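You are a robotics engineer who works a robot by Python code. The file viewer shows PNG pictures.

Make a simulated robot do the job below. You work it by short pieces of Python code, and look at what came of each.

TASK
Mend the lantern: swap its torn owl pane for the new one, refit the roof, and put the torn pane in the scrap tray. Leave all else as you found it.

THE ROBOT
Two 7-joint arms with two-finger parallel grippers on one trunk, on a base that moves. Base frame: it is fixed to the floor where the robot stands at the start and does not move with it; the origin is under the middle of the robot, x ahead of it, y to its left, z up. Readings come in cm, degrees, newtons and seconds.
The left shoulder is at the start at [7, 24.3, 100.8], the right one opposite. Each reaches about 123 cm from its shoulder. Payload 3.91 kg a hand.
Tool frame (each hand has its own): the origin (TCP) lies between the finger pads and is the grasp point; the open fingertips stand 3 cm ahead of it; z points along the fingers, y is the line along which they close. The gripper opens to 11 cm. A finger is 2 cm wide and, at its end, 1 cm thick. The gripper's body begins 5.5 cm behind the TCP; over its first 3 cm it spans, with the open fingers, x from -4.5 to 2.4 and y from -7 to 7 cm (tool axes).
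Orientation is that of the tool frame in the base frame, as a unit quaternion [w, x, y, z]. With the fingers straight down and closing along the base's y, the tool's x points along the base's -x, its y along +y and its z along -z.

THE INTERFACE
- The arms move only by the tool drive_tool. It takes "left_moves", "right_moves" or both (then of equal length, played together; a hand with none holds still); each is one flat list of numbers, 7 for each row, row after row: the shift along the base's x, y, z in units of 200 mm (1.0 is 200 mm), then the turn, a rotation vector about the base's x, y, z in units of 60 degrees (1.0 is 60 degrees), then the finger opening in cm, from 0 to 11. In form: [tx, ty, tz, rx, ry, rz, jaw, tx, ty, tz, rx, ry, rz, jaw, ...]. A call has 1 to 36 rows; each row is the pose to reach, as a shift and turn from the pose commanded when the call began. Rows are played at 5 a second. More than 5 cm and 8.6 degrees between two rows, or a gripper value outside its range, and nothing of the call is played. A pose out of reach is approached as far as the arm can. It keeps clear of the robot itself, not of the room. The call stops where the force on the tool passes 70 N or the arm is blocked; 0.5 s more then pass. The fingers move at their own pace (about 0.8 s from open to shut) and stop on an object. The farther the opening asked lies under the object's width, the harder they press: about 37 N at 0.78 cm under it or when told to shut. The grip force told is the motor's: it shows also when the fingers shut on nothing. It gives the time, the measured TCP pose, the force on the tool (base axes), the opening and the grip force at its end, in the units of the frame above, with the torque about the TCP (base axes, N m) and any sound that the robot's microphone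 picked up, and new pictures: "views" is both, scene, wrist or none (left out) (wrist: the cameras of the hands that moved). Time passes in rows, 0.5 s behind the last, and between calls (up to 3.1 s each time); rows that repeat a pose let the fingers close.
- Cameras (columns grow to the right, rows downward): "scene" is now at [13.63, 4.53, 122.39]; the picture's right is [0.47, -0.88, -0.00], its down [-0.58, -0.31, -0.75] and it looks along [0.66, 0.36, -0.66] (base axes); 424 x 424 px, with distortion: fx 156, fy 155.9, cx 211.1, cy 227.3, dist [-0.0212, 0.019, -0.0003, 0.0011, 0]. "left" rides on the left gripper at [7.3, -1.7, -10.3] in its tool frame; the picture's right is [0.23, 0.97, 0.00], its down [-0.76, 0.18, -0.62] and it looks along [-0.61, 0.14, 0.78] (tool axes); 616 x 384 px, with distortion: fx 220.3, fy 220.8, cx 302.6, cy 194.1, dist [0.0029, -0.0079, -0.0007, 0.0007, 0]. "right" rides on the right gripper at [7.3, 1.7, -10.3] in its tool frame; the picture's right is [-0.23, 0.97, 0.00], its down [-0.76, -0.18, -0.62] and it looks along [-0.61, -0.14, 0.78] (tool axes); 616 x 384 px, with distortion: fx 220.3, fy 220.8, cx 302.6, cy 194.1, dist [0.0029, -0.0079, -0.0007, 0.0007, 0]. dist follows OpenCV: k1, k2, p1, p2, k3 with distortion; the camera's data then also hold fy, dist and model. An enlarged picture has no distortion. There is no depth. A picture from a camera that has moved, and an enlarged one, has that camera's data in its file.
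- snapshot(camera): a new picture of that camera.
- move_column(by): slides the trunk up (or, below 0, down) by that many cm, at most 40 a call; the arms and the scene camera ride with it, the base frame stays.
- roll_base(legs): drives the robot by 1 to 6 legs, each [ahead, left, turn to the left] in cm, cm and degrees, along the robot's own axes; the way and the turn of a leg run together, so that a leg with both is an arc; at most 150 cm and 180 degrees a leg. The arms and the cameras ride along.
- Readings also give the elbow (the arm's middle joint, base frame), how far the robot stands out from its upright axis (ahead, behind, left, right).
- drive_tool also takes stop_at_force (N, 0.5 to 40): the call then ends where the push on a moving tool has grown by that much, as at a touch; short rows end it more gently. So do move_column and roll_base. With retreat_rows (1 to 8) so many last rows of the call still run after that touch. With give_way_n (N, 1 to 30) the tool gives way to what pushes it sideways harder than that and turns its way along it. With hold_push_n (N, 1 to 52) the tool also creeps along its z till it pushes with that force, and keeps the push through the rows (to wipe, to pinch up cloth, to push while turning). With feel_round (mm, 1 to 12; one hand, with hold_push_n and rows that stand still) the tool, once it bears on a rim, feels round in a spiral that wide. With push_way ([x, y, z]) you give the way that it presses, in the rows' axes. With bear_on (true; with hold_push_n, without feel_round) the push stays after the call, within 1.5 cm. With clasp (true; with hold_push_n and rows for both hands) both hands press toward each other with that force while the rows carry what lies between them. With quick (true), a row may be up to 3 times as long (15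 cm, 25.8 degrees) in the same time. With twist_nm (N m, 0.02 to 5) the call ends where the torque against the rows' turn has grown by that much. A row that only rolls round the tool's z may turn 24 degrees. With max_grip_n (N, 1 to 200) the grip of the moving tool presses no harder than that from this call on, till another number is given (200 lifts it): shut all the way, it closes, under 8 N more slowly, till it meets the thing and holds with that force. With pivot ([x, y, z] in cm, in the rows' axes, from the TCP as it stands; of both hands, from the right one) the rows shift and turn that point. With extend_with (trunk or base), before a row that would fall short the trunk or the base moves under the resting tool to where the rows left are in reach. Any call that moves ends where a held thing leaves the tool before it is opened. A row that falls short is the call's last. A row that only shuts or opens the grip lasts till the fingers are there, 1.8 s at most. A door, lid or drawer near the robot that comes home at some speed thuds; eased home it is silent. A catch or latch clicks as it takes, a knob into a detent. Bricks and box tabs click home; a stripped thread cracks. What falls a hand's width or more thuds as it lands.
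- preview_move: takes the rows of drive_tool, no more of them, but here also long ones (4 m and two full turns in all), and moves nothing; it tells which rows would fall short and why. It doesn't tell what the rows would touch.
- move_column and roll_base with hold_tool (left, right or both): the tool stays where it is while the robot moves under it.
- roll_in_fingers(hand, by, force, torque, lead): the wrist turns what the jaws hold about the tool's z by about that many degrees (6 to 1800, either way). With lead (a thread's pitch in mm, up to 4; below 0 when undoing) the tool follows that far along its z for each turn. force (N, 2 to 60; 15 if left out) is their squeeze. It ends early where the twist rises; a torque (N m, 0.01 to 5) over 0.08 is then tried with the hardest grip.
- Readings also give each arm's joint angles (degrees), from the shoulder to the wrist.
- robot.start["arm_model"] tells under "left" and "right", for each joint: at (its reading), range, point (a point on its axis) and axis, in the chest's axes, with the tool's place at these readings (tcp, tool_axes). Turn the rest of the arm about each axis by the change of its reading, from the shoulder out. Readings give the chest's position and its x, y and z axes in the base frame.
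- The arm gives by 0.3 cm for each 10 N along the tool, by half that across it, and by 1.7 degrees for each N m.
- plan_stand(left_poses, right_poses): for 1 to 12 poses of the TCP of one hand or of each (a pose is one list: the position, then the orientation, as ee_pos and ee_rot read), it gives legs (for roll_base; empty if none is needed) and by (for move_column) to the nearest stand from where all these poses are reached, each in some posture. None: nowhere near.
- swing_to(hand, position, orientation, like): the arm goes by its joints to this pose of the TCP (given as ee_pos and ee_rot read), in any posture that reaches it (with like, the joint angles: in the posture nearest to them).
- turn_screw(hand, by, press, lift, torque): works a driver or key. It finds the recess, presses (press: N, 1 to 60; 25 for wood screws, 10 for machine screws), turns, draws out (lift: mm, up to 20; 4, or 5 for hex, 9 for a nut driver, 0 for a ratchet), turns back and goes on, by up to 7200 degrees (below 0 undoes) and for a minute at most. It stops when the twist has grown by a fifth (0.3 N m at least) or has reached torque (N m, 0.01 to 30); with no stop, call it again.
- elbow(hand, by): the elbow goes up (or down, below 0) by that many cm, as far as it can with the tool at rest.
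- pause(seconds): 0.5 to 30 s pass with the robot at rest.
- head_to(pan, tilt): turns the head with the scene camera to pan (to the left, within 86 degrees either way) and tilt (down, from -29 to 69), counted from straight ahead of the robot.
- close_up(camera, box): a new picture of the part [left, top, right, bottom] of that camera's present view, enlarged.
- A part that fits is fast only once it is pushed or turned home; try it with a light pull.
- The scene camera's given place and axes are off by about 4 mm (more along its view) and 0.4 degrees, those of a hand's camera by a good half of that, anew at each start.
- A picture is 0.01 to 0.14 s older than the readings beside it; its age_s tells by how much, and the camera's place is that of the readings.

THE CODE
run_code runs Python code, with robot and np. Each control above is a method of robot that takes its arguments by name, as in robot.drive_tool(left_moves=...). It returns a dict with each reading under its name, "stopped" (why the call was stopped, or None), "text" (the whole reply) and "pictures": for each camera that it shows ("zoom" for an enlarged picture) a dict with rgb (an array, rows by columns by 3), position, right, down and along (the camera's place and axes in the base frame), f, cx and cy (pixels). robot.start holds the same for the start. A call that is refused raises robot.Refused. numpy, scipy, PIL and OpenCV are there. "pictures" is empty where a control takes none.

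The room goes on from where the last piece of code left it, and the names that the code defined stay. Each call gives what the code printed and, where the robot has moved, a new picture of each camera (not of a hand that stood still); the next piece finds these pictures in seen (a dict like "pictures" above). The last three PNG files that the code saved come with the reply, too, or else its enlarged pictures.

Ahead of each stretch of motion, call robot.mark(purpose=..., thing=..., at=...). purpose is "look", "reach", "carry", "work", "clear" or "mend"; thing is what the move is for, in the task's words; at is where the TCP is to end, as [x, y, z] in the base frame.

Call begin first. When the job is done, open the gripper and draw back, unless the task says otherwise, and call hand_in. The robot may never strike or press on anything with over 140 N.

Request:
begin()

```text
The code runs in /workdir/runs/start0.
time: 0.0
left_ee_pos: [51.72, 46.98, 101.54]
left_ee_rot: [0.0, -0.001, 1.0, 0.0]
left_wrist_force: [-0.2, 0.6, -0.8]
left_ft_torque: [-0.03, 0.0, -0.03]
left_width: 11.01
left_grasp_force: 0.1
left_joint angles: [65.5, 80.8, -36.6, 127.0, 104.9, -115.2, 47.7]
left_elbow: [18.04, 77.28, 99.19]
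right_ee_pos: [88.56, 3.72, 96.1]
right_ee_rot: [0.0, -0.001, 1.0, -0.001]
right_wrist_force: [-0.2, 0.1, -0.4]
right_ft_torque: [0.01, 0.03, -0.02]
right_width: 11.01
right_grasp_force: 0.1
right_joint angles: [81.9, 12.8, -58.9, 76.3, 73.6, -115.6, 57.4]
right_elbow: [60.06, -33.14, 95.0]
trunk travel left (down, up): [-45.3, 48.7]
robot x, y, heading: [-0.38, -0.24, -0.2]
stands out: [95.0, 27.0, 86.7, 42.6]
chest position: [0.97, 0.24, 100.72]
chest axes: [[1.0, 0.0, -0.0089], [0.0, 1.0, -0.0039], [0.0089, 0.0039, 1.0]]
head pan, tilt: [28.3, 40.6]
at 0 s; pictures: scene, right, left
```

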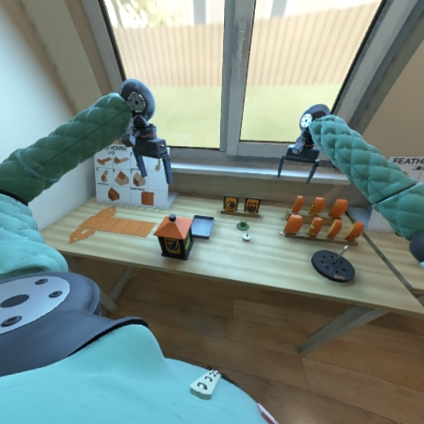

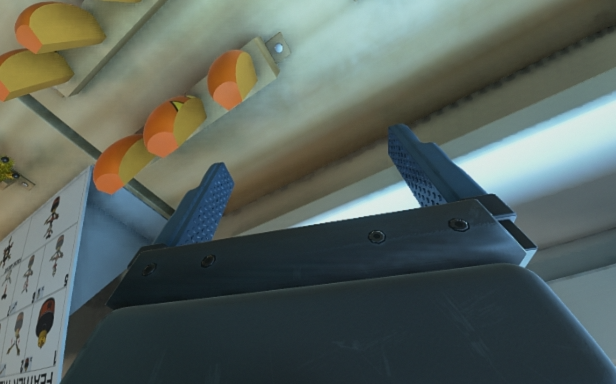

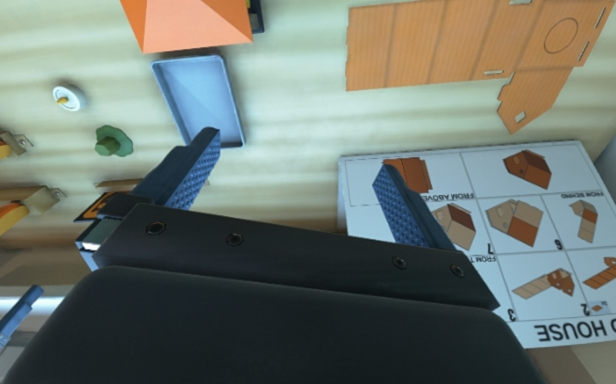

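```python
import numpy as np, cv2
from PIL import Image
print(robot.start.keys())
for k,p in robot.start['pictures'].items():
    print(k,{a:(b if a!='rgb' else b.shape) for a,b in p.items()})
def save(p,name): Image.fromarray(p['rgb']).save(name)
z1=robot.close_up(camera='scene',box=[145,195,225,275])['pictures']['zoom']; save(z1,'z1.png')
z2=robot.close_up(camera='scene',box=[205,180,280,255])['pictures']['zoom']; save(z2,'z2.png')
z3=robot.close_up(camera='scene',box=[40,100,380,360])['pictures']['zoom']; save(z3,'z3.png')
print({a:(b if a!='rgb' else b.shape) for a,b in z1.items()})
print(robot.start['arm_model'])
```

```text
dict_keys(['stopped', 'text', 'time', 'left_ee_pos', 'left_ee_rot', 'left_wrist_force', 'left_ft_torque', 'left_width', 'left_grasp_force', 'left_joint angles', 'left_elbow', 'right_ee_pos', 'right_ee_rot', 'right_wrist_force', 'right_ft_torque', 'right_width', 'right_grasp_force', 'right_joint angles', 'right_elbow', 'trunk travel left (down, up)', 'robot x, y, heading', 'stands out', 'chest position', 'chest axes', 'head pan, tilt', 'pictures', 'arm_model'])
scene {'position': array([ 13.63,   4.53, 122.39]), 'right': array([ 4.741e-01, -8.805e-01, -8.000e-04]), 'down': array([-0.5798, -0.3115, -0.7528]), 'along': array([ 0.6626,  0.3574, -0.6582]), 'f': 156.0, 'cx': 211.1, 'cy': 227.3, 'fy': 155.9, 'dist': array([-0.0212,  0.019 , -0.0003,  0.0011,  0.    ]), 'model': 'radial', 'age_s': 0.036, 'rgb': (424, 424, 3)}
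right {'position': array([ 81.19,   5.35, 106.38]), 'right': array([ 2.269e-01,  9.739e-01, -5.000e-04]), 'down': array([ 0.7613, -0.177 ,  0.6237]), 'along': array([ 0.6074, -0.1419, -0.7816]), 'f': 220.3, 'cx': 302.6, 'cy': 194.1, 'fy': 220.8, 'dist': array([ 0.0029, -0.0079, -0.0007,  0.0007,  0.    ]), 'model': 'radial', 'age_s': 0.035, 'rgb': (384, 616, 3)}
left {'position': array([ 44.45,  45.47, 111.79]), 'right': array([-2.276e-01,  9.737e-01, -6.000e-04]), 'down': array([0.7619, 0.1785, 0.6227]), 'along': array([ 0.6064,  0.1414, -0.7824]), 'f': 220.3, 'cx': 302.6, 'cy': 194.1, 'fy': 220.8, 'dist': array([ 0.0029, -0.0079, -0.0007,  0.0007,  0.    ]), 'model': 'radial', 'age_s': 0.036, 'rgb': (384, 616, 3)}
{'position': array([ 13.63,   4.53, 122.39]), 'right': array([ 4.741e-01, -8.805e-01, -8.000e-04]), 'down': array([-0.5798, -0.3115, -0.7528]), 'along': array([ 0.6626,  0.3574, -0.6582]), 'f': 821.4, 'cx': 350.4, 'cy': 170.9, 'age_s': 0.036, 'rgb': (424, 424, 3)}
{'left': {'at': [65.49, 80.85, -36.58, 127.04, 104.9, -115.22, 47.67], 'range': [[-66.0, 170.0], [-23.0, 147.0], [-147.0, 147.0], [2.0, 144.0], [-164.0, 164.0], [-115.0, 115.0], [-172.0, 172.0]], 'point': [[6.1, 15.19, 0.19], [6.1, 23.86, 0.22], [8.45, 39.88, -0.76], [17.16, 76.9, -1.23], [29.14, 68.88, 6.58], [49.58, 46.06, 21.21], [49.68, 46.11, 15.71]], 'axis': [[0.0, -1.0, -0.0039], [0.4067, -0.0036, 0.9136], [-0.1452, -0.9875, 0.0608], [0.482, -0.1243, -0.8673], [-0.6022, 0.672, -0.431], [-0.739, -0.6735, -0.0177], [-0.0167, -0.0079, 0.9998]], 'slides': [False, False, False, False, False, False, False], 'tcp': [49.9, 46.21, 2.21], 'tool_axes': [[-0.9999, -0.0001, -0.0167], [-0.0002, 1.0, 0.0079], [0.0167, 0.0079, -0.9998]]}, 'right': {'at': [81.89, 12.83, -58.94, 76.3, 73.6, -115.58, 57.41], 'range':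 [[-66.0, 170.0], [-23.0, 147.0], [-147.0, 147.0], [2.0, 144.0], [-164.0, 164.0], [-115.0, 115.0], [-172.0, 172.0]], 'point': [[6.1, -15.98, 0.07], [6.1, -24.64, 0.03], [21.78, -28.24, -2.07], [59.32, -33.53, -5.17], [70.22, -22.97, 1.03], [86.46, 2.74, 16.13], [86.55, 2.77, 10.64]], 'axis': [[0.0, -1.0, -0.0039], [-0.1323, 0.0039, -0.9912], [0.9665, -0.2215, -0.1299], [-0.0002, -0.5064, 0.8623], [0.4783, 0.7572, 0.4448], [0.8424, -0.5388, 0.0113], [0.0174, 0.0063, -0.9998]], 'slides': [False, False, False, False, False, False, False], 'tcp': [86.79, 2.85, -2.86], 'tool_axes': [[-0.9998, 0.0001, -0.0174], [0.0, 1.0, 0.0063], [0.0174, 0.0063, -0.9998]]}}
at 0 s; pictures: z1.png, z2.png, z3.png
```

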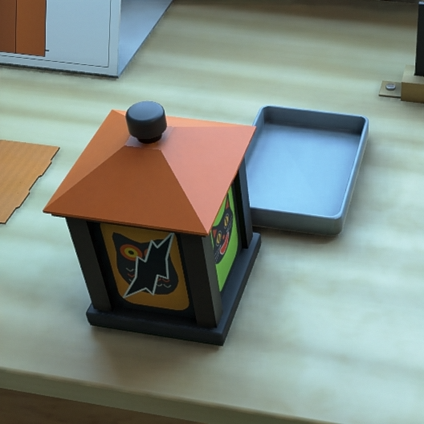

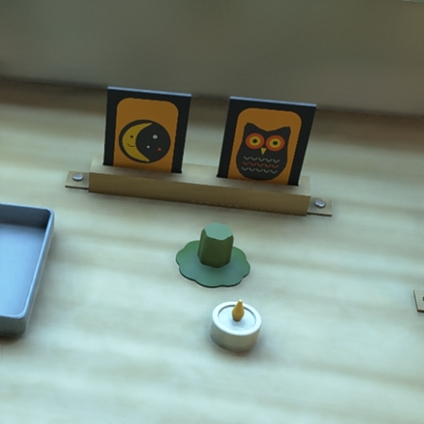

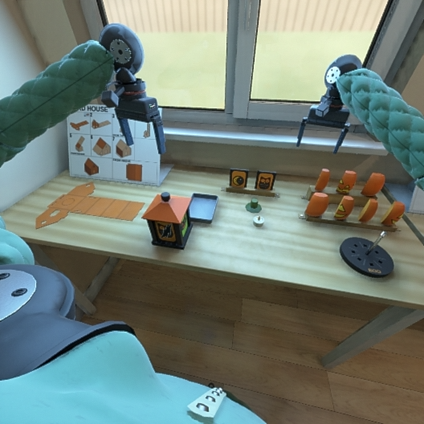

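```python
def cu(cam,box,name=None,up=2):
    p=robot.close_up(camera=cam,box=box)['pictures']['zoom']
    if name:
        im=Image.fromarray(p['rgb']); im=im.resize((im.width*up,im.height*up),Image.LANCZOS); im.save(name)
    p['up']=up
    return p
a1=cu('scene',[150,205,210,265],'a1.png')
a2=cu('left',[100,0,292,160],'a2.png')
a3=cu('left',[20,70,180,240],'a3.png')
for p in (a1,a2,a3): print({a:(b if a!='rgb' else b.shape) for a,b in p.items()})
```

```text
{'position': array([ 13.63,   4.53, 122.39]), 'right': array([ 4.741e-01, -8.805e-01, -8.000e-04]), 'down': array([-0.5798, -0.3115, -0.7528]), 'along': array([ 0.6626,  0.3574, -0.6582]), 'f': 1095.6, 'cx': 431.6, 'cy': 157.5, 'age_s': 0.036, 'rgb': (424, 424, 3), 'up': 2}
{'position': array([ 44.45,  45.47, 111.79]), 'right': array([-2.276e-01,  9.737e-01, -6.000e-04]), 'down': array([0.7619, 0.1785, 0.6227]), 'along': array([ 0.6064,  0.1414, -0.7824]), 'f': 520.9, 'cx': 564.5, 'cy': 465.3, 'age_s': 0.036, 'rgb': (385, 616, 3), 'up': 2}
{'position': array([ 44.45,  45.47, 111.79]), 'right': array([-2.276e-01,  9.737e-01, -6.000e-04]), 'down': array([0.7619, 0.1785, 0.6227]), 'along': array([ 0.6064,  0.1414, -0.7824]), 'f': 486.7, 'cx': 745.0, 'cy': 280.9, 'age_s': 0.036, 'rgb': (385, 616, 3), 'up': 2}
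at 0 s; pictures: a1.png, a2.png, a3.png
```

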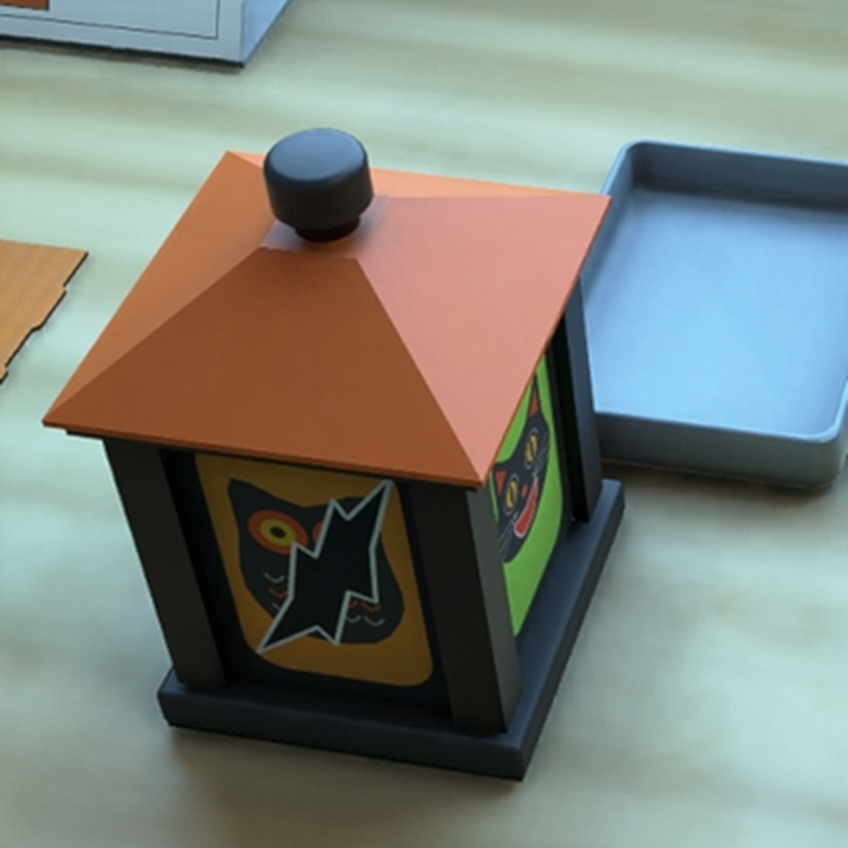

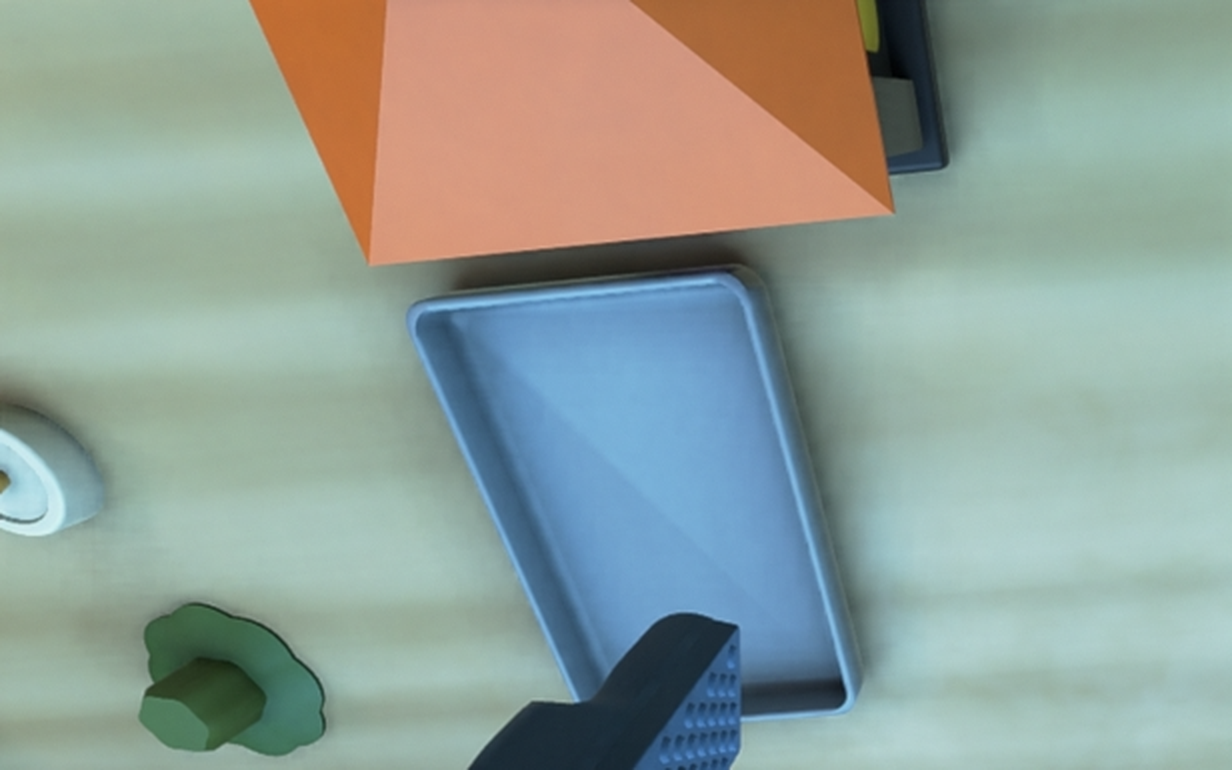

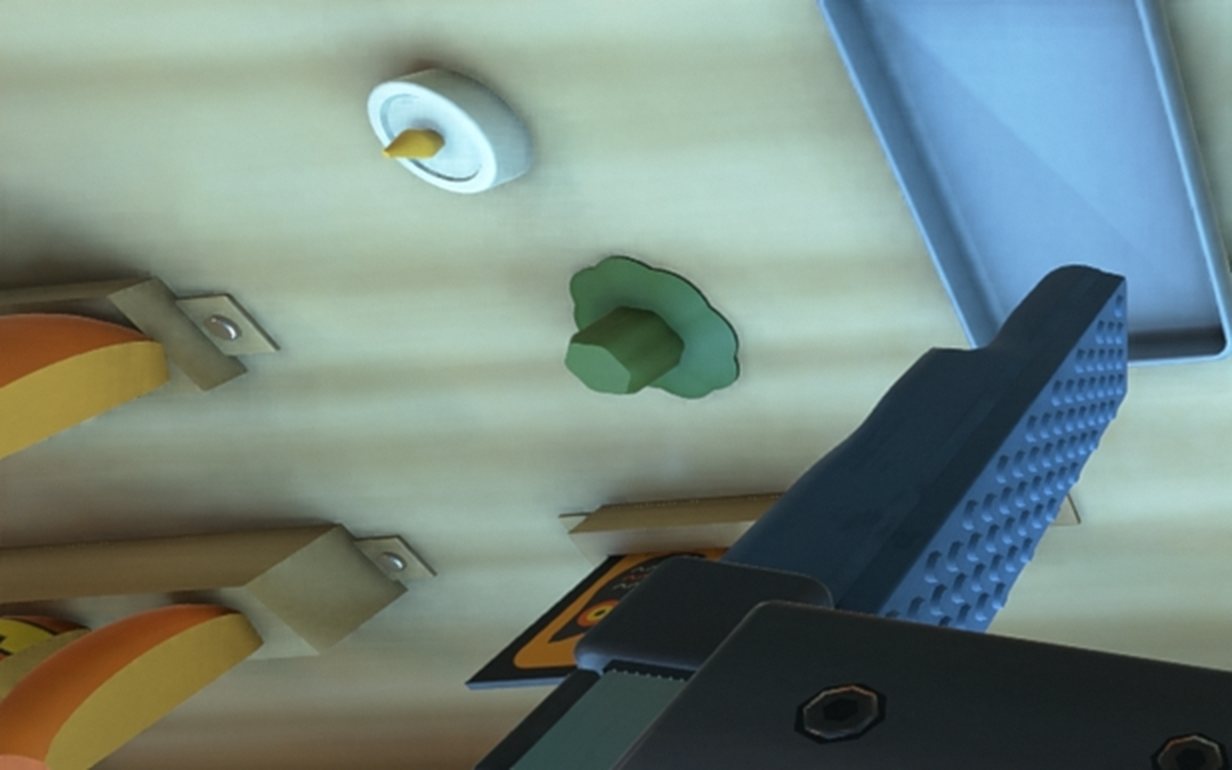

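```python
def ray(p,u,v):
    up=p.get('up',1)
    u=(u+0.5)/up-0.5; v=(v+0.5)/up-0.5
    if 'dist' in p:
        K=np.array([[p['f'],0,p['cx']],[0,p['fy'],p['cy']],[0,0,1]])
        x,y=cv2.undistortPoints(np.array([[[u,v]]],float),K,np.array(p['dist']))[0,0]
    else:
        x=(u-p['cx'])/p['f']; y=(v-p['cy'])/p['f']
    d=x*np.array(p['right'])+y*np.array(p['down'])+np.array(p['along'])
    return np.array(p['position'],float),d/np.linalg.norm(d)
def tri(*obs):
    A=np.zeros((3,3));b=np.zeros(3);rs=[]
    for p,u,v in obs:
        o,d=ray(p,u,v);M=np.eye(3)-np.outer(d,d);A+=M;b+=M@o;rs.append((o,M))
    X=np.linalg.solve(A,b)
    return X.round(2),[round(float(np.linalg.norm(M@(X-o))),2) for o,M in rs]
def onz(p,u,v,z):
    o,d=ray(p,u,v);return (o+d*(z-o[2])/d[2]).round(2)
def proj(p,X):
    X=np.atleast_2d(X)-np.array(p['position'])
    c=np.stack([X@p['right'],X@p['down'],X@p['along']],1)
    if 'dist' in p:
        K=np.array([[p['f'],0,p['cx']],[0,p['fy'],p['cy']],[0,0,1]])
        uv=cv2.projectPoints(c,np.zeros(3),np.zeros(3),K,np.array(p['dist']))[0][:,0]
    else:
        uv=c[:,:2]/c[:,2:]*p['f']+[p['cx'],p['cy']]
    up=p.get('up',1)
    return (uv+0.5)*up-0.5
print('roof far right',tri((a1,610,197),(a2,370,265)))
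print('roof far left',tri((a1,227,152),(a2,895,213)))
b1=cu('scene',[215,185,270,240],'b1.png')
b2=cu('scene',[180,205,260,260],'b2.png')
```

```text
roof far right (array([50.15, 31.51, 87.38]), [0.23, 0.23])
roof far left (array([46.95, 41.54, 87.32]), [0.22, 0.22])
at 0 s; pictures: b1.png, b2.png
```

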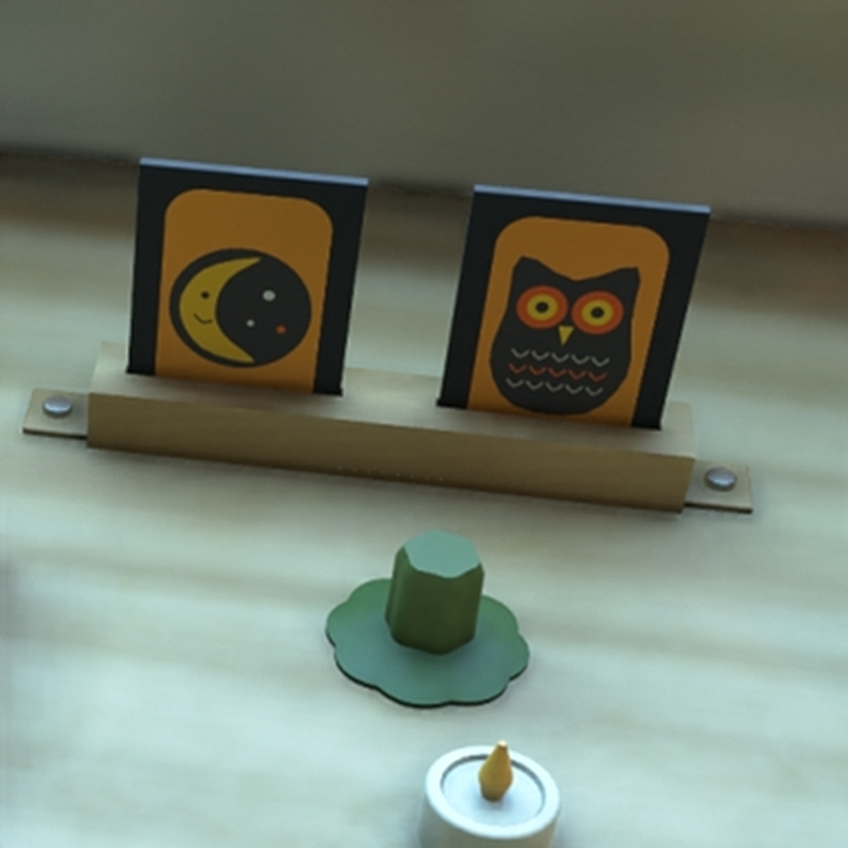

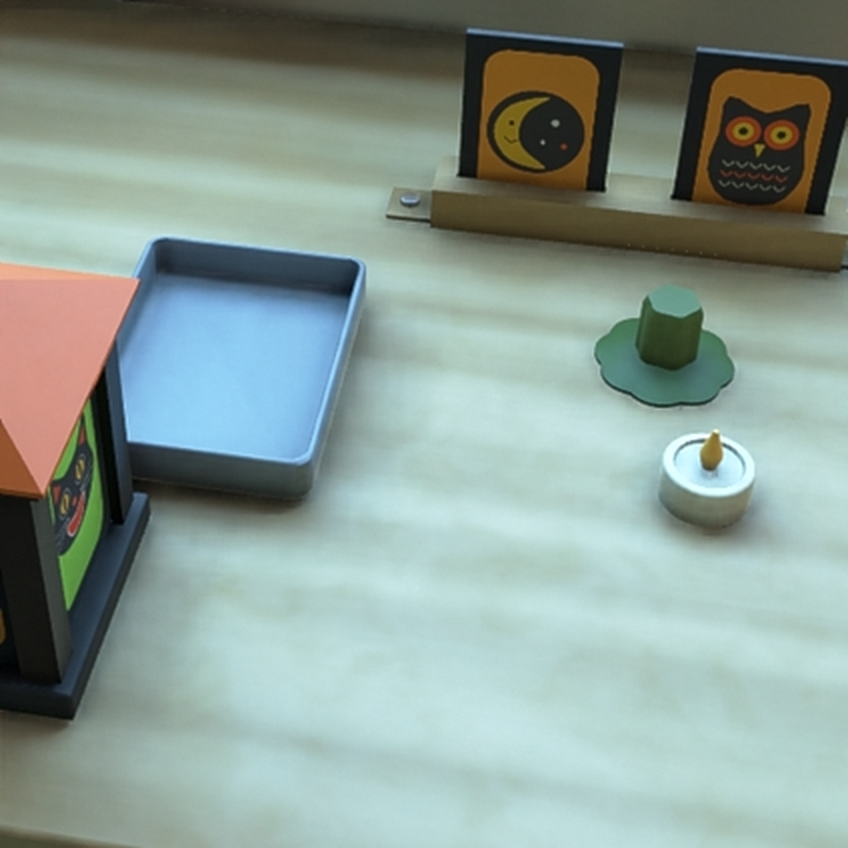

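```python
print('owl top right',tri((b1,711,207),(a3,467,686)))
print('flame tip',tri((b1,503,742),(a3,385,153)))
print('rack tab right front',tri((b1,753,511),(a3,560,516)))
print('rack front top right',tri((b1,695,457),(a3,568,532)))
print('owl bottom right',tri((b1,661,428),(a3,610,556)))
print('stem top',tri((b1,443,553),(a3,598,367)))
print('tray near right',tri((b2,306,462),(a2,415,307)))
print('tray far left',tri((b2,156,240),(a2,849,710)))
for z in (75,76,77):
    print(z,'base bottom',onz(a1,168,724,z),onz(a1,521,780,z))
print('roof',[onz(a1,u,v,87.35) for u,v in [(43,422),(483,484),(610,197),(227,152)]])
```

```text
owl top right (array([79.03, 13.88, 85.81]), [0.16, 0.16])
flame tip (array([61.22, 13.24, 79.22]), [0.22, 0.22])
rack tab right front (array([79.02, 10.37, 75.85]), [0.24, 0.24])
rack front top right (array([77.94, 12.39, 77.91]), [0.19, 0.19])
owl bottom right (array([78.97, 13.75, 77.92]), [0.2, 0.2])
stem top (array([68.06, 17.32, 79.18]), [0.18, 0.18])
tray near right (array([53.36, 26.92, 77.84]), [0.1, 0.1])
tray far left (array([62.88, 39.75, 77.9 ]), [0.31, 0.31])
75 base bottom [37.61 38.9  75.  ] [40.61 29.4  75.  ]
76 base bottom [37.11 38.17 76.  ] [40.04 28.87 76.  ]
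77 base bottom [36.6  37.44 77.  ] [39.47 28.35 77.  ]
roof [array([36.68, 38.44, 87.35]), array([39.85, 28.34, 87.35]), array([49.9 , 31.56, 87.35]), array([46.71, 41.59, 87.35])]
at 0 s; pictures: none, as the robot has not moved
```

```python
yaw=np.radians(17.6); U=np.array([np.cos(yaw),np.sin(yaw),0]); V=np.array([-np.sin(yaw),np.cos(yaw),0]); Z=np.array([0,0,1.])
def uv(X): X=np.array(X); return np.array([X@U,X@V,X[2]]).round(2)
def W(u,v,z): return u*U+v*V+z*Z
for n,(p,u,v,z) in dict(owlTL=(b1,475,187,85.8),owlTR=(b1,711,207,85.8),moonTL=(b1,141,159,85.8),moonTR=(b1,368,179,85.8),
   owlBL=(b1,440,405,77.9),owlBR=(b1,661,428,77.9),tabL=(b1,23,432,75.85),tabR=(b1,753,511,75.85),
   trayFL=(b2,152,236,77.85),trayFR=(b2,368,259,77.85),trayNR=(b2,310,466,77.85),trayN=(b2,130,445,77.85),
   baseL=(a1,168,724,75.7),baseR=(a1,521,780,75.7),posterCorner=(a1,243,66,75.7),card=(a1,88,252,75.7),edge1=(b2,0,828,75.7),edge2=(b2,120,846,75.7)).items():
    X=onz(p,u,v,z);print(n,X,uv(X))
for z in (92,93,94,95): print(z,onz(a1,316,156,z))
for z in (90,91,92): print(z,onz(a1,261,248,z),onz(a1,358,259,z),onz(a1,391,197,z))
s0=robot.start['pictures']['scene']
Image.fromarray(s0['rgb']).resize((1272,1272),Image.LANCZOS).save('s0.png')
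c1=cu('scene',[70,90,230,250],'c1.png')
c2=cu('scene',[250,90,360,200],'c2.png')
```

```text
owlTL [76.54 20.36 85.8 ] [79.11 -3.74 85.8 ]
owlTR [78.72 13.87 85.8 ] [ 79.23 -10.58  85.8 ]
moonTL [73.35 29.82 85.8 ] [78.93  6.25 85.8 ]
moonTR [75.48 23.33 85.8 ] [79.   -0.58 85.8 ]
owlBL [76.54 20.32 77.9 ] [79.1  -3.77 77.9 ]
owlBR [78.65 13.76 77.9 ] [ 79.13 -10.67  77.9 ]
tabL [71.48 32.64 75.85] [78.    9.5  75.85]
tabR [78.61 10.4  75.85] [ 78.07 -13.86  75.85]
trayFL [62.7  40.12 77.85] [71.9  19.28 77.85]
trayFR [65.79 30.74 77.85] [72.01  9.41 77.85]
trayNR [53.11 26.7  77.85] [58.7   9.39 77.85]
trayN [50.82 33.44 77.85] [58.55 16.51 77.85]
baseL [37.26 38.39 75.7 ] [47.12 25.33 75.7 ]
baseR [40.21 29.03 75.7 ] [47.11 15.51 75.7 ]
posterCorner [62.12 56.93 75.7 ] [76.43 35.48 75.7 ]
card [51.18 54.3  75.7 ] [65.2  36.28 75.7 ]
edge1 [35.51 28.58 75.7 ] [42.49 16.51 75.7 ]
edge2 [36.8  24.75 75.7 ] [42.56 12.46 75.7 ]
92 [43.17 34.77 92.  ]
93 [42.2  33.77 93.  ]
94 [41.22 32.78 94.  ]
95 [40.25 31.78 95.  ]
90 [41.7  35.61 90.  ] [42.45 33.37 90.  ] [44.67 34.13 90.  ]
91 [40.83 34.65 91.  ] [41.56 32.48 91.  ] [43.72 33.22 91.  ]
92 [39.96 33.69 92.  ] [40.67 31.59 92.  ] [42.76 32.3  92.  ]
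at 0 s; pictures: s0.png, c1.png, c2.png
```

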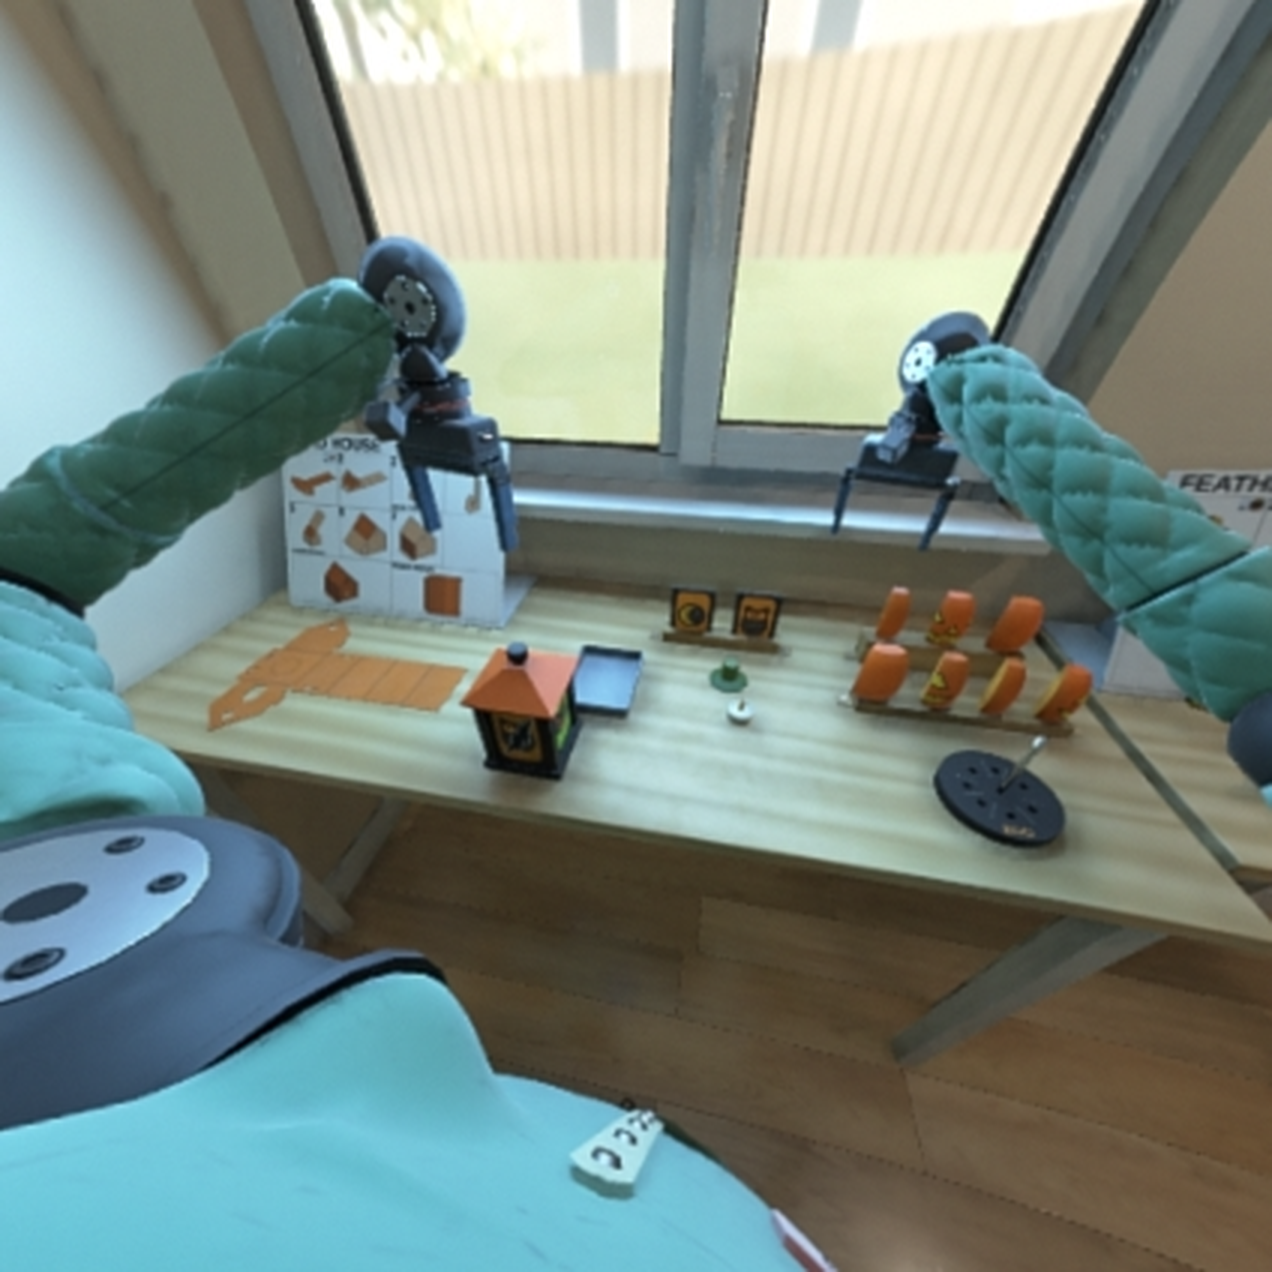

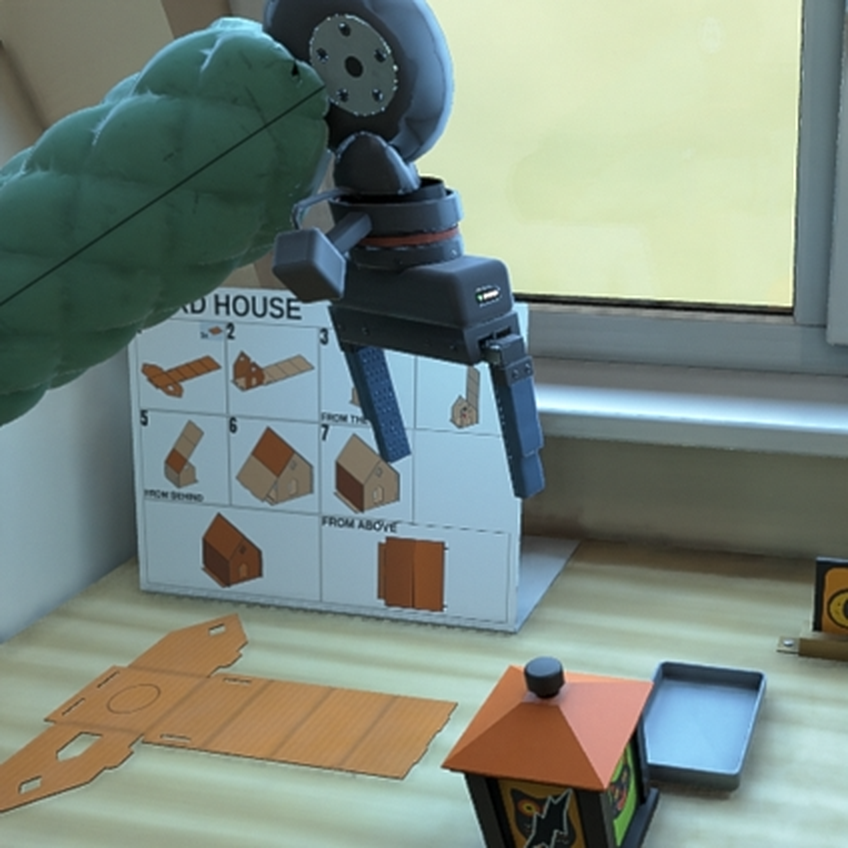

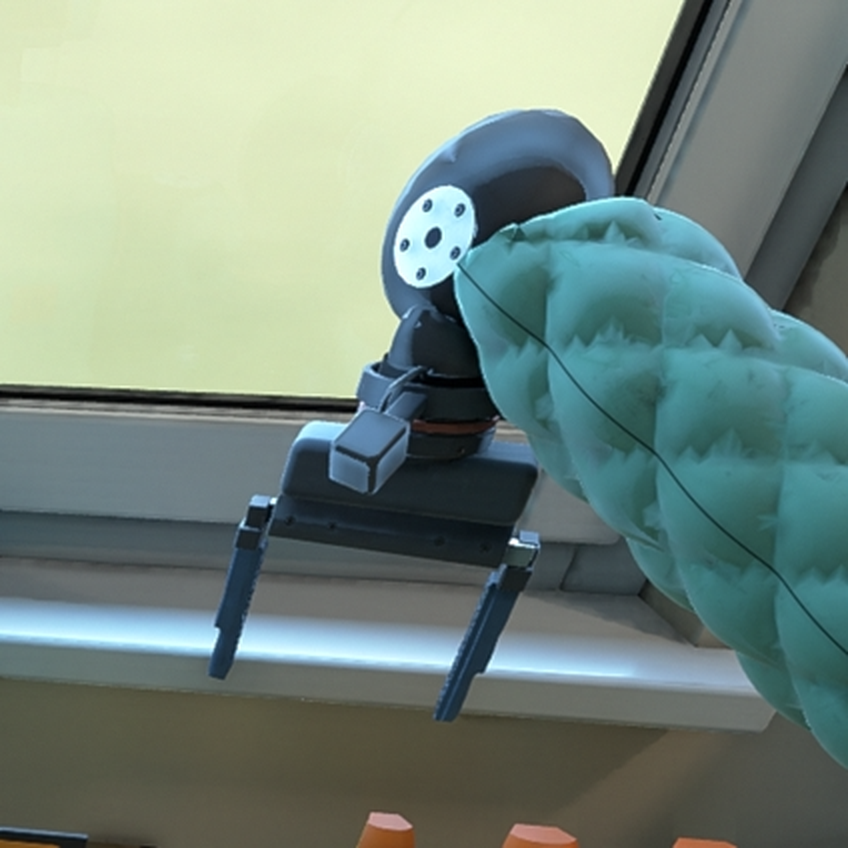

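```python
from scipy.spatial.transform import Rotation as R, Slerp
def lineV(*obs):
    A=[];b=[]
    for p,u,v in obs:
        o,d=ray(p,u,v); n=np.cross(d,V); n/=np.linalg.norm(n); A.append([n@U,n[2]]); b.append(n@o)
    return np.linalg.lstsq(np.array(A),np.array(b),rcond=None)[0]
r0=robot.start['pictures']['right']
print('sill top front edge u,z',lineV((c2,300,660),(r0,530,132)))
print('table back',uv(onz(c1,700,550,75.7)))
def q2R(q): return R.from_quat([q[1],q[2],q[3],q[0]])
def R2q(r): q=r.as_quat(); return [q[3],q[0],q[1],q[2]]
st=robot.start
cmd={h:dict(p=np.array(st[h+'_ee_pos'],float),R=q2R(st[h+'_ee_rot']),j=11.0) for h in('left','right')}
Rdown=R.from_matrix(np.array([[-1,0,0],[0,1,0],[0,0,-1.]]).T)
def Rz(d): return R.from_rotvec([0,0,np.radians(d)])
RL=Rz(17.6-90)*Rdown; RR=Rz(17.6+90)*Rdown
def dense(h,wps,rnd=2.0):
    # wps: list of (pos,R,jaw); returns finely sampled, corner-rounded path
    P=[cmd[h]['p']];Q=[cmd[h]['R']];J=[cmd[h]['j']]
    for p,r,j in wps:
        P.append(P[-1] if p is None else np.array(p,float));Q.append(Q[-1] if r is None else r);J.append(J[-1] if j is None else j)
    rv=[(q*Q[0].inv()).as_rotvec() for q in Q]
    X=np.array([np.r_[p-P[0],np.degrees(r),j] for p,r,j in zip(P,rv,J)])
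    L=[max(np.linalg.norm(d[:3]),np.linalg.norm(d[3:6])*0.5,abs(d[6])*0.3,1e-3) for d in np.diff(X,axis=0)]
    S=np.r_[0,np.cumsum(L)]; s=np.linspace(0,S[-1],600)
    D=np.stack([np.interp(s,S,X[:,k]) for k in range(7)],1)
    if len(wps)>1 and rnd>0:
        w=int(min(rnd,L[0],L[-1])/S[-1]*599)
        if w>0:
            E=np.r_[2*D[0]-D[w:0:-1],D,2*D[-1]-D[-2:-w-2:-1]]
            D=np.stack([np.convolve(E[:,k],np.ones(2*w+1)/(2*w+1),'valid') for k in range(7)],1)
    return D,S[-1]
def rows(h,wps,n,rnd=2.0,ease=True):
    D,L=dense(h,wps,rnd)
    t=np.arange(1,n+1)/n
    if ease:
        a=0.25; vm=1/(1-a)
        t=np.where(t<a,vm*t*t/(2*a),np.where(t>1-a,1-vm*(1-t)**2/(2*a),vm*(t-a/2)))
    X=np.stack([np.interp(t,np.linspace(0,1,600),D[:,k]) for k in range(7)],1)
    X[:,:3]/=20;X[:,3:6]/=60;X[:,6]=np.clip(X[:,6],0,11)
    return X
last=st
def show(r,hs=('left','right')):
    print('stopped',r['stopped'],'t',r['time'])
    for h in hs:
        if h+'_ee_pos' not in r: continue
        Rm=q2R(r[h+'_ee_rot']); e=np.degrees((Rm*(RL if h=='left' else RR).inv()).as_rotvec())
        print(h,'pos',r[h+'_ee_pos'],'uvz',uv(r[h+'_ee_pos']),'rot(uvz)',uv(e),'F(uvz)',uv(r[h+'_wrist_force']),'T',r[h+'_ft_torque'],'w',r[h+'_width'],'g',r[h+'_grasp_force'],'\n   j',r[h+'_joint angles'],'elb',r[h+'_elbow'])
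    known=('time','left_','right_','trunk','robot x','stands','chest','head pan')
    for l in r['text'].splitlines():
        if not l.startswith(known): print('  >',l)
def go(left=None,right=None,step=2.8,n=None,rnd=2.0,ease=True,preview=False,hold=0,**kw):
    global last
    hs={h:w for h,w in(('left',left),('right',right)) if w}
    if n is None: n=max(2,int(np.ceil(max(dense(h,w)[1] for h,w in hs.items())/step)))
    Xs={h:rows(h,w,n,rnd,ease) for h,w in hs.items()}
    if hold: Xs={h:np.r_[X,np.repeat(X[-1:],hold,0)] for h,X in Xs.items()}
    args={h+'_moves':[float(x) for x in X.ravel()] for h,X in Xs.items()}
    if preview:
        r=robot.preview_move(**args);print(n,'rows:',r['text']);return r
    r=robot.drive_tool(**args,**kw);last=r
    for h,X in Xs.items():
        if r['stopped'] is None and 'hold_push_n' not in kw and 'give_way_n' not in kw:
            cmd[h]['p']=cmd[h]['p']+X[-1,:3]*20;cmd[h]['R']=R.from_rotvec(np.radians(X[-1,3:6]*60))*cmd[h]['R']
        else:
            cmd[h]['p']=np.array(r[h+'_ee_pos'],float);cmd[h]['R']=q2R(r[h+'_ee_rot'])
        cmd[h]['j']=X[-1,6]
    show(r,tuple(hs));return r
go(left=[(W(52,20.3,98.5),RL,6)],right=[(W(79.15,-7.17,93),RR,4)],preview=True)
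print(robot.plan_stand(left_poses=[list(W(48.3,20.4,z))+R2q(RL) for z in(87.5,100)]+[list(W(51,4,82))+R2q(RL)],
  right_poses=[list(W(48.3,20.4,z))+R2q(RR) for z in(87.5,100)]+[list(W(51,4,82))+R2q(RR),list(W(79.15,-7.17,86))+R2q(RR)])['text'])
```

```text
sill top front edge u,z [92.1163374  92.04728668]
table back [96.09 21.37 75.7 ]
20 rows: every row is in reach
legs: [[0.0, 0.0, 15.0]]
by: 0.0
at 0 s; pictures: scene
```

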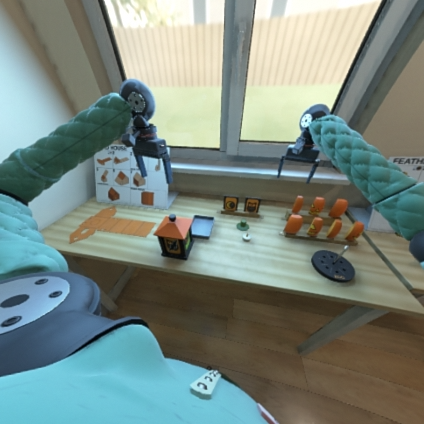

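```python
def Rax(a,d): return R.from_rotvec(np.array(a)*np.radians(d))
tests=[('left',W(48.3,20.4,87.5),RL),('left',W(48.3,20.4,100),RL),('left',W(51,4,82),RL),('left',W(51,4,98),RL),('left',W(53,5,82),RL),('left',W(66,14.3,85),Rax(V,35)*RL),
('right',W(48.3,20.4,87.5),RR),('right',W(48.3,20.4,100),RR),('right',W(51,4,82),RR),('right',W(52,20.4,98),RR),('right',W(79.15,-7.17,86),RR)]
for h,p,r in tests:
    t=robot.plan_stand(**{h+'_poses':[list(p)+R2q(r)]})['text'].replace('\n',' ')
    row=list((p-cmd[h]['p'])/20)+list(np.degrees((r*cmd[h]['R'].inv()).as_rotvec())/60)+[5]
    print(h,uv(p),t,'|',robot.preview_move(**{h+'_moves':row})['text'])
```

```text
left [48.3 20.4 87.5] legs: [[-7.5, 0.0, 0.0]] by: 0.0 | left hand would fall short: row 1 (row 1: joint 4 at its end (1 is at the shoulder); short by 6.0 cm and 19.0 degrees; the last pose is in reach with the trunk moved by -15.0 cm; with extend_with the robot looks for a place from which the rows are in reach)
left [ 48.3  20.4 100. ] legs: [] by: -10.0 | left hand would fall short: row 1 (row 1: joint 4 at its end (1 is at the shoulder); short by 0.8 cm and 3.0 degrees; the last pose is in reach with the trunk moved by -5.0 cm; with extend_with the robot looks for a place from which the rows are in reach)
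left [51.  4. 82.] legs: [] by: 0.0 | every row is in reach
left [51.  4. 98.] legs: [] by: 0.0 | every row is in reach
left [53.  5. 82.] legs: [] by: 0.0 | every row is in reach
left [66.  14.3 85. ] legs: [] by: 0.0 | every row is in reach
right [48.3 20.4 87.5] legs: [] by: 0.0 | every row is in reach
right [ 48.3  20.4 100. ] legs: [] by: 0.0 | every row is in reach
right [51.  4. 82.] legs: [] by: 0.0 | every row is in reach
right [52.  20.4 98. ] legs: [] by: 0.0 | every row is in reach
right [79.15 -7.17 86.  ] legs: [] by: 0.0 | every row is in reach
at 0 s; pictures: scene
```

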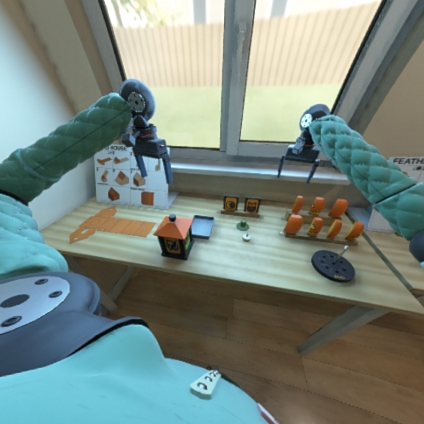

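```python
print('table left edge',uv(onz(c1,0,645,75.7)),uv(onz(c1,135,555,75.7)),uv(onz(s0,40,231,75.7)))
print('poster left',uv(onz(c1,140,592,75.7)))
print('elbow',uv(st['left_elbow']),uv(st['right_elbow']))
print('stand',uv(onz(s0,334,267,77)),'slices',uv(onz(s0,281,233,75.8)),'tea',uv([61.22,13.24,79.22]),'stem',uv([68.06,17.32,79.18]))
d1=cu('scene',[0,0,260,260],'d1.png')
d2=cu('scene',[200,200,424,424],'d2.png')
```

```text
table left edge [65.26 84.28 75.7 ] [83.13 84.29 75.7 ] [50.32 84.3  75.7 ]
poster left [76.3  77.95 75.7 ]
elbow [40.56 68.21 99.19] [ 47.23 -49.75  95.  ]
stand [ 52.79 -35.38  77.  ] slices [ 68.63 -20.53  75.8 ] tea [62.36 -5.89 79.22] stem [70.11 -4.07 79.18]
at 0 s; pictures: d1.png, d2.png
```

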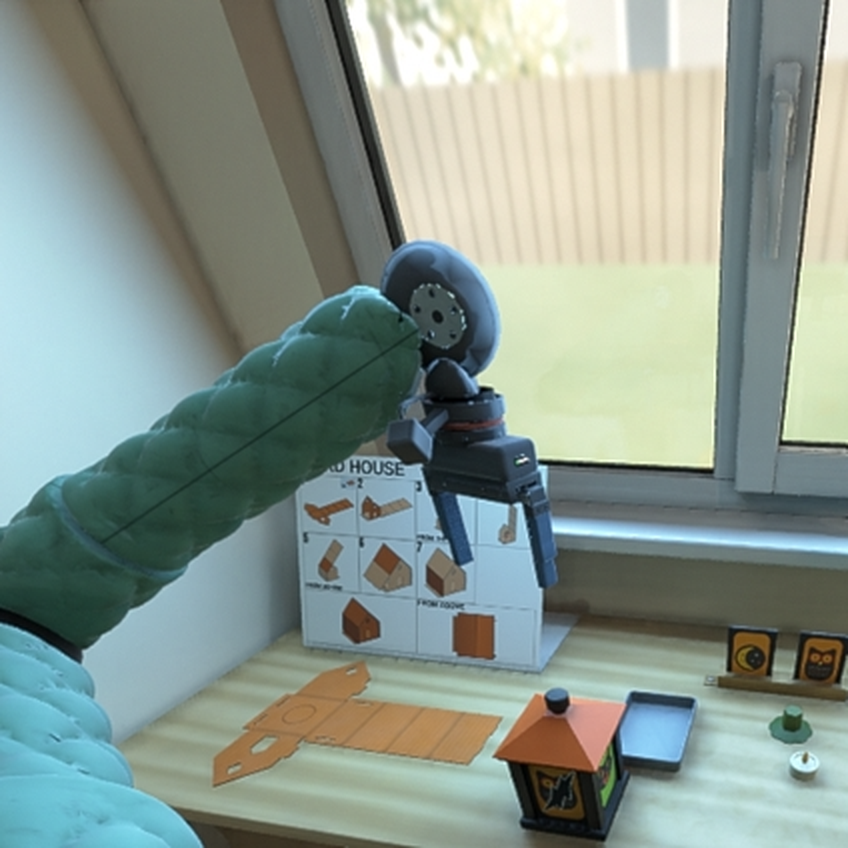

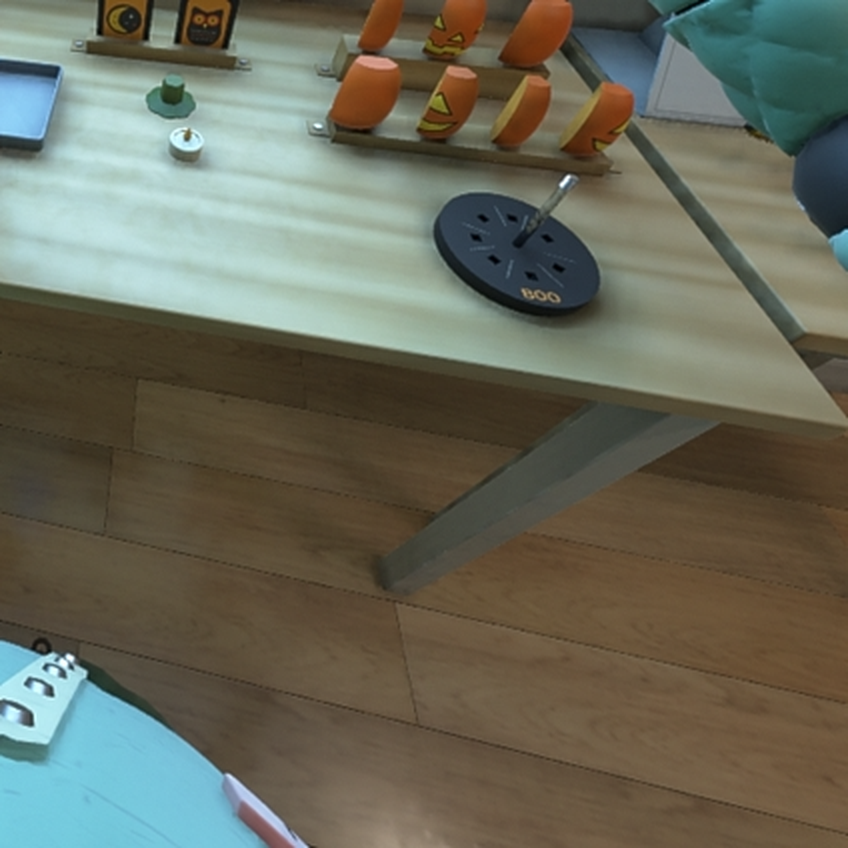

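```python
print('slice top',tri((d2,385,-8),(r0,228,97)),tri((d2,378,63),(r0,25,38)))
b=onz(d2,519,243,77.2);print(b,uv(b))
for z in(85,87,89,91): print(z,uv(onz(d2,570,180,z)))
```

```text
slice top (array([84.64, -1.26, 87.34]), [0.47, 0.47]) (array([76.37, -6.04, 87.91]), [5.74, 5.74])
[ 62.53 -17.58  77.2 ] [ 54.29 -35.66  77.2 ]
85 [ 55.07 -36.14  85.  ]
87 [ 52.89 -34.2   87.  ]
89 [ 50.71 -32.25  89.  ]
91 [ 48.54 -30.31  91.  ]
at 0 s; pictures: none, as the robot has not moved
```

```python
robot.mark(purpose='reach',thing='lantern roof',at=[43.3,35.0,93.1])
r=robot.roll_base(legs=[[-7.7,-5.6,0]]); show(r); print(r['robot x, y, heading'])
for h in cmd: cmd[h]['p']=np.array(r[h+'_ee_pos'],float);cmd[h]['R']=q2R(r[h+'_ee_rot'])
s1=r['pictures']['scene']
def box(p,X,s):
    c=proj(p,X)[0]; H,Wd=p['rgb'].shape[:2]; sx=s*Wd/H
    x=np.clip(c[0],sx/2,Wd-sx/2);y=np.clip(c[1],s/2,H-s/2)
    return [float(x-sx/2),float(y-s/2),float(x+sx/2),float(y+s/2)]
e1=cu('scene',box(s1,W(52,20.4,84),56),'e1.png')
e2=cu('scene',box(s1,W(79,-2,80),50),'e2.png')
for h,p,rr in tests:
    row=list((p-cmd[h]['p'])/20)+list(np.degrees((rr*cmd[h]['R'].inv()).as_rotvec())/60)+[5]
    print(h,uv(p),robot.preview_move(**{h+'_moves':row})['text'])
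```

```text
stopped None t 1.5
left pos [43.96, 41.28, 101.77] uvz [ 54.38  26.06 101.77] rot(uvz) [ 0.   0.  72.4] F(uvz) [-0.67 -1.46  0.7 ] T [0.02, -0.02, -0.03] w 11.01 g 0.0 
   j [65.5, 80.9, -36.5, 127.1, 105.0, -115.2, 47.6] elb [10.28, 71.7, 99.04]
right pos [80.75, -2.15, 96.37] uvz [ 76.32 -26.47  96.37] rot(uvz) [-1.100e-01 -8.000e-02 -1.076e+02] F(uvz) [-0.5  -0.58 -0.3 ] T [0.02, 0.0, -0.03] w 11.01 g 0.0 
   j [81.9, 12.8, -58.9, 76.3, 73.6, -115.6, 57.4] elb [52.56, -38.74, 95.16]
[-7.42, -5.65, -0.2]
left [48.3 20.4 87.5] every row is in reach
left [ 48.3  20.4 100. ] every row is in reach
left [51.  4. 82.] every row is in reach
left [51.  4. 98.] every row is in reach
left [53.  5. 82.] every row is in reach
left [66.  14.3 85. ] every row is in reach
right [48.3 20.4 87.5] right hand would fall short: row 1 (row 1: the arm would meet the other arm; short by 6.1 cm and 12.0 degrees; the last pose is in reach with the trunk moved by 15.0 cm; with extend_with the robot looks for a place from which the rows are in reach)
right [ 48.3  20.4 100. ] every row is in reach
right [51.  4. 82.] every row is in reach
right [52.  20.4 98. ] right hand would fall short: row 1 (row 1: the arm would meet the other arm; short by 4.7 cm and 9.0 degrees; the last pose is in reach with the trunk moved by -25.0 cm; with extend_with the robot looks for a place from which the rows are in reach)
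right [79.15 -7.17 86.  ] every row is in reach
at 2 s; pictures: scene, right, left, e1.png, e2.png
```

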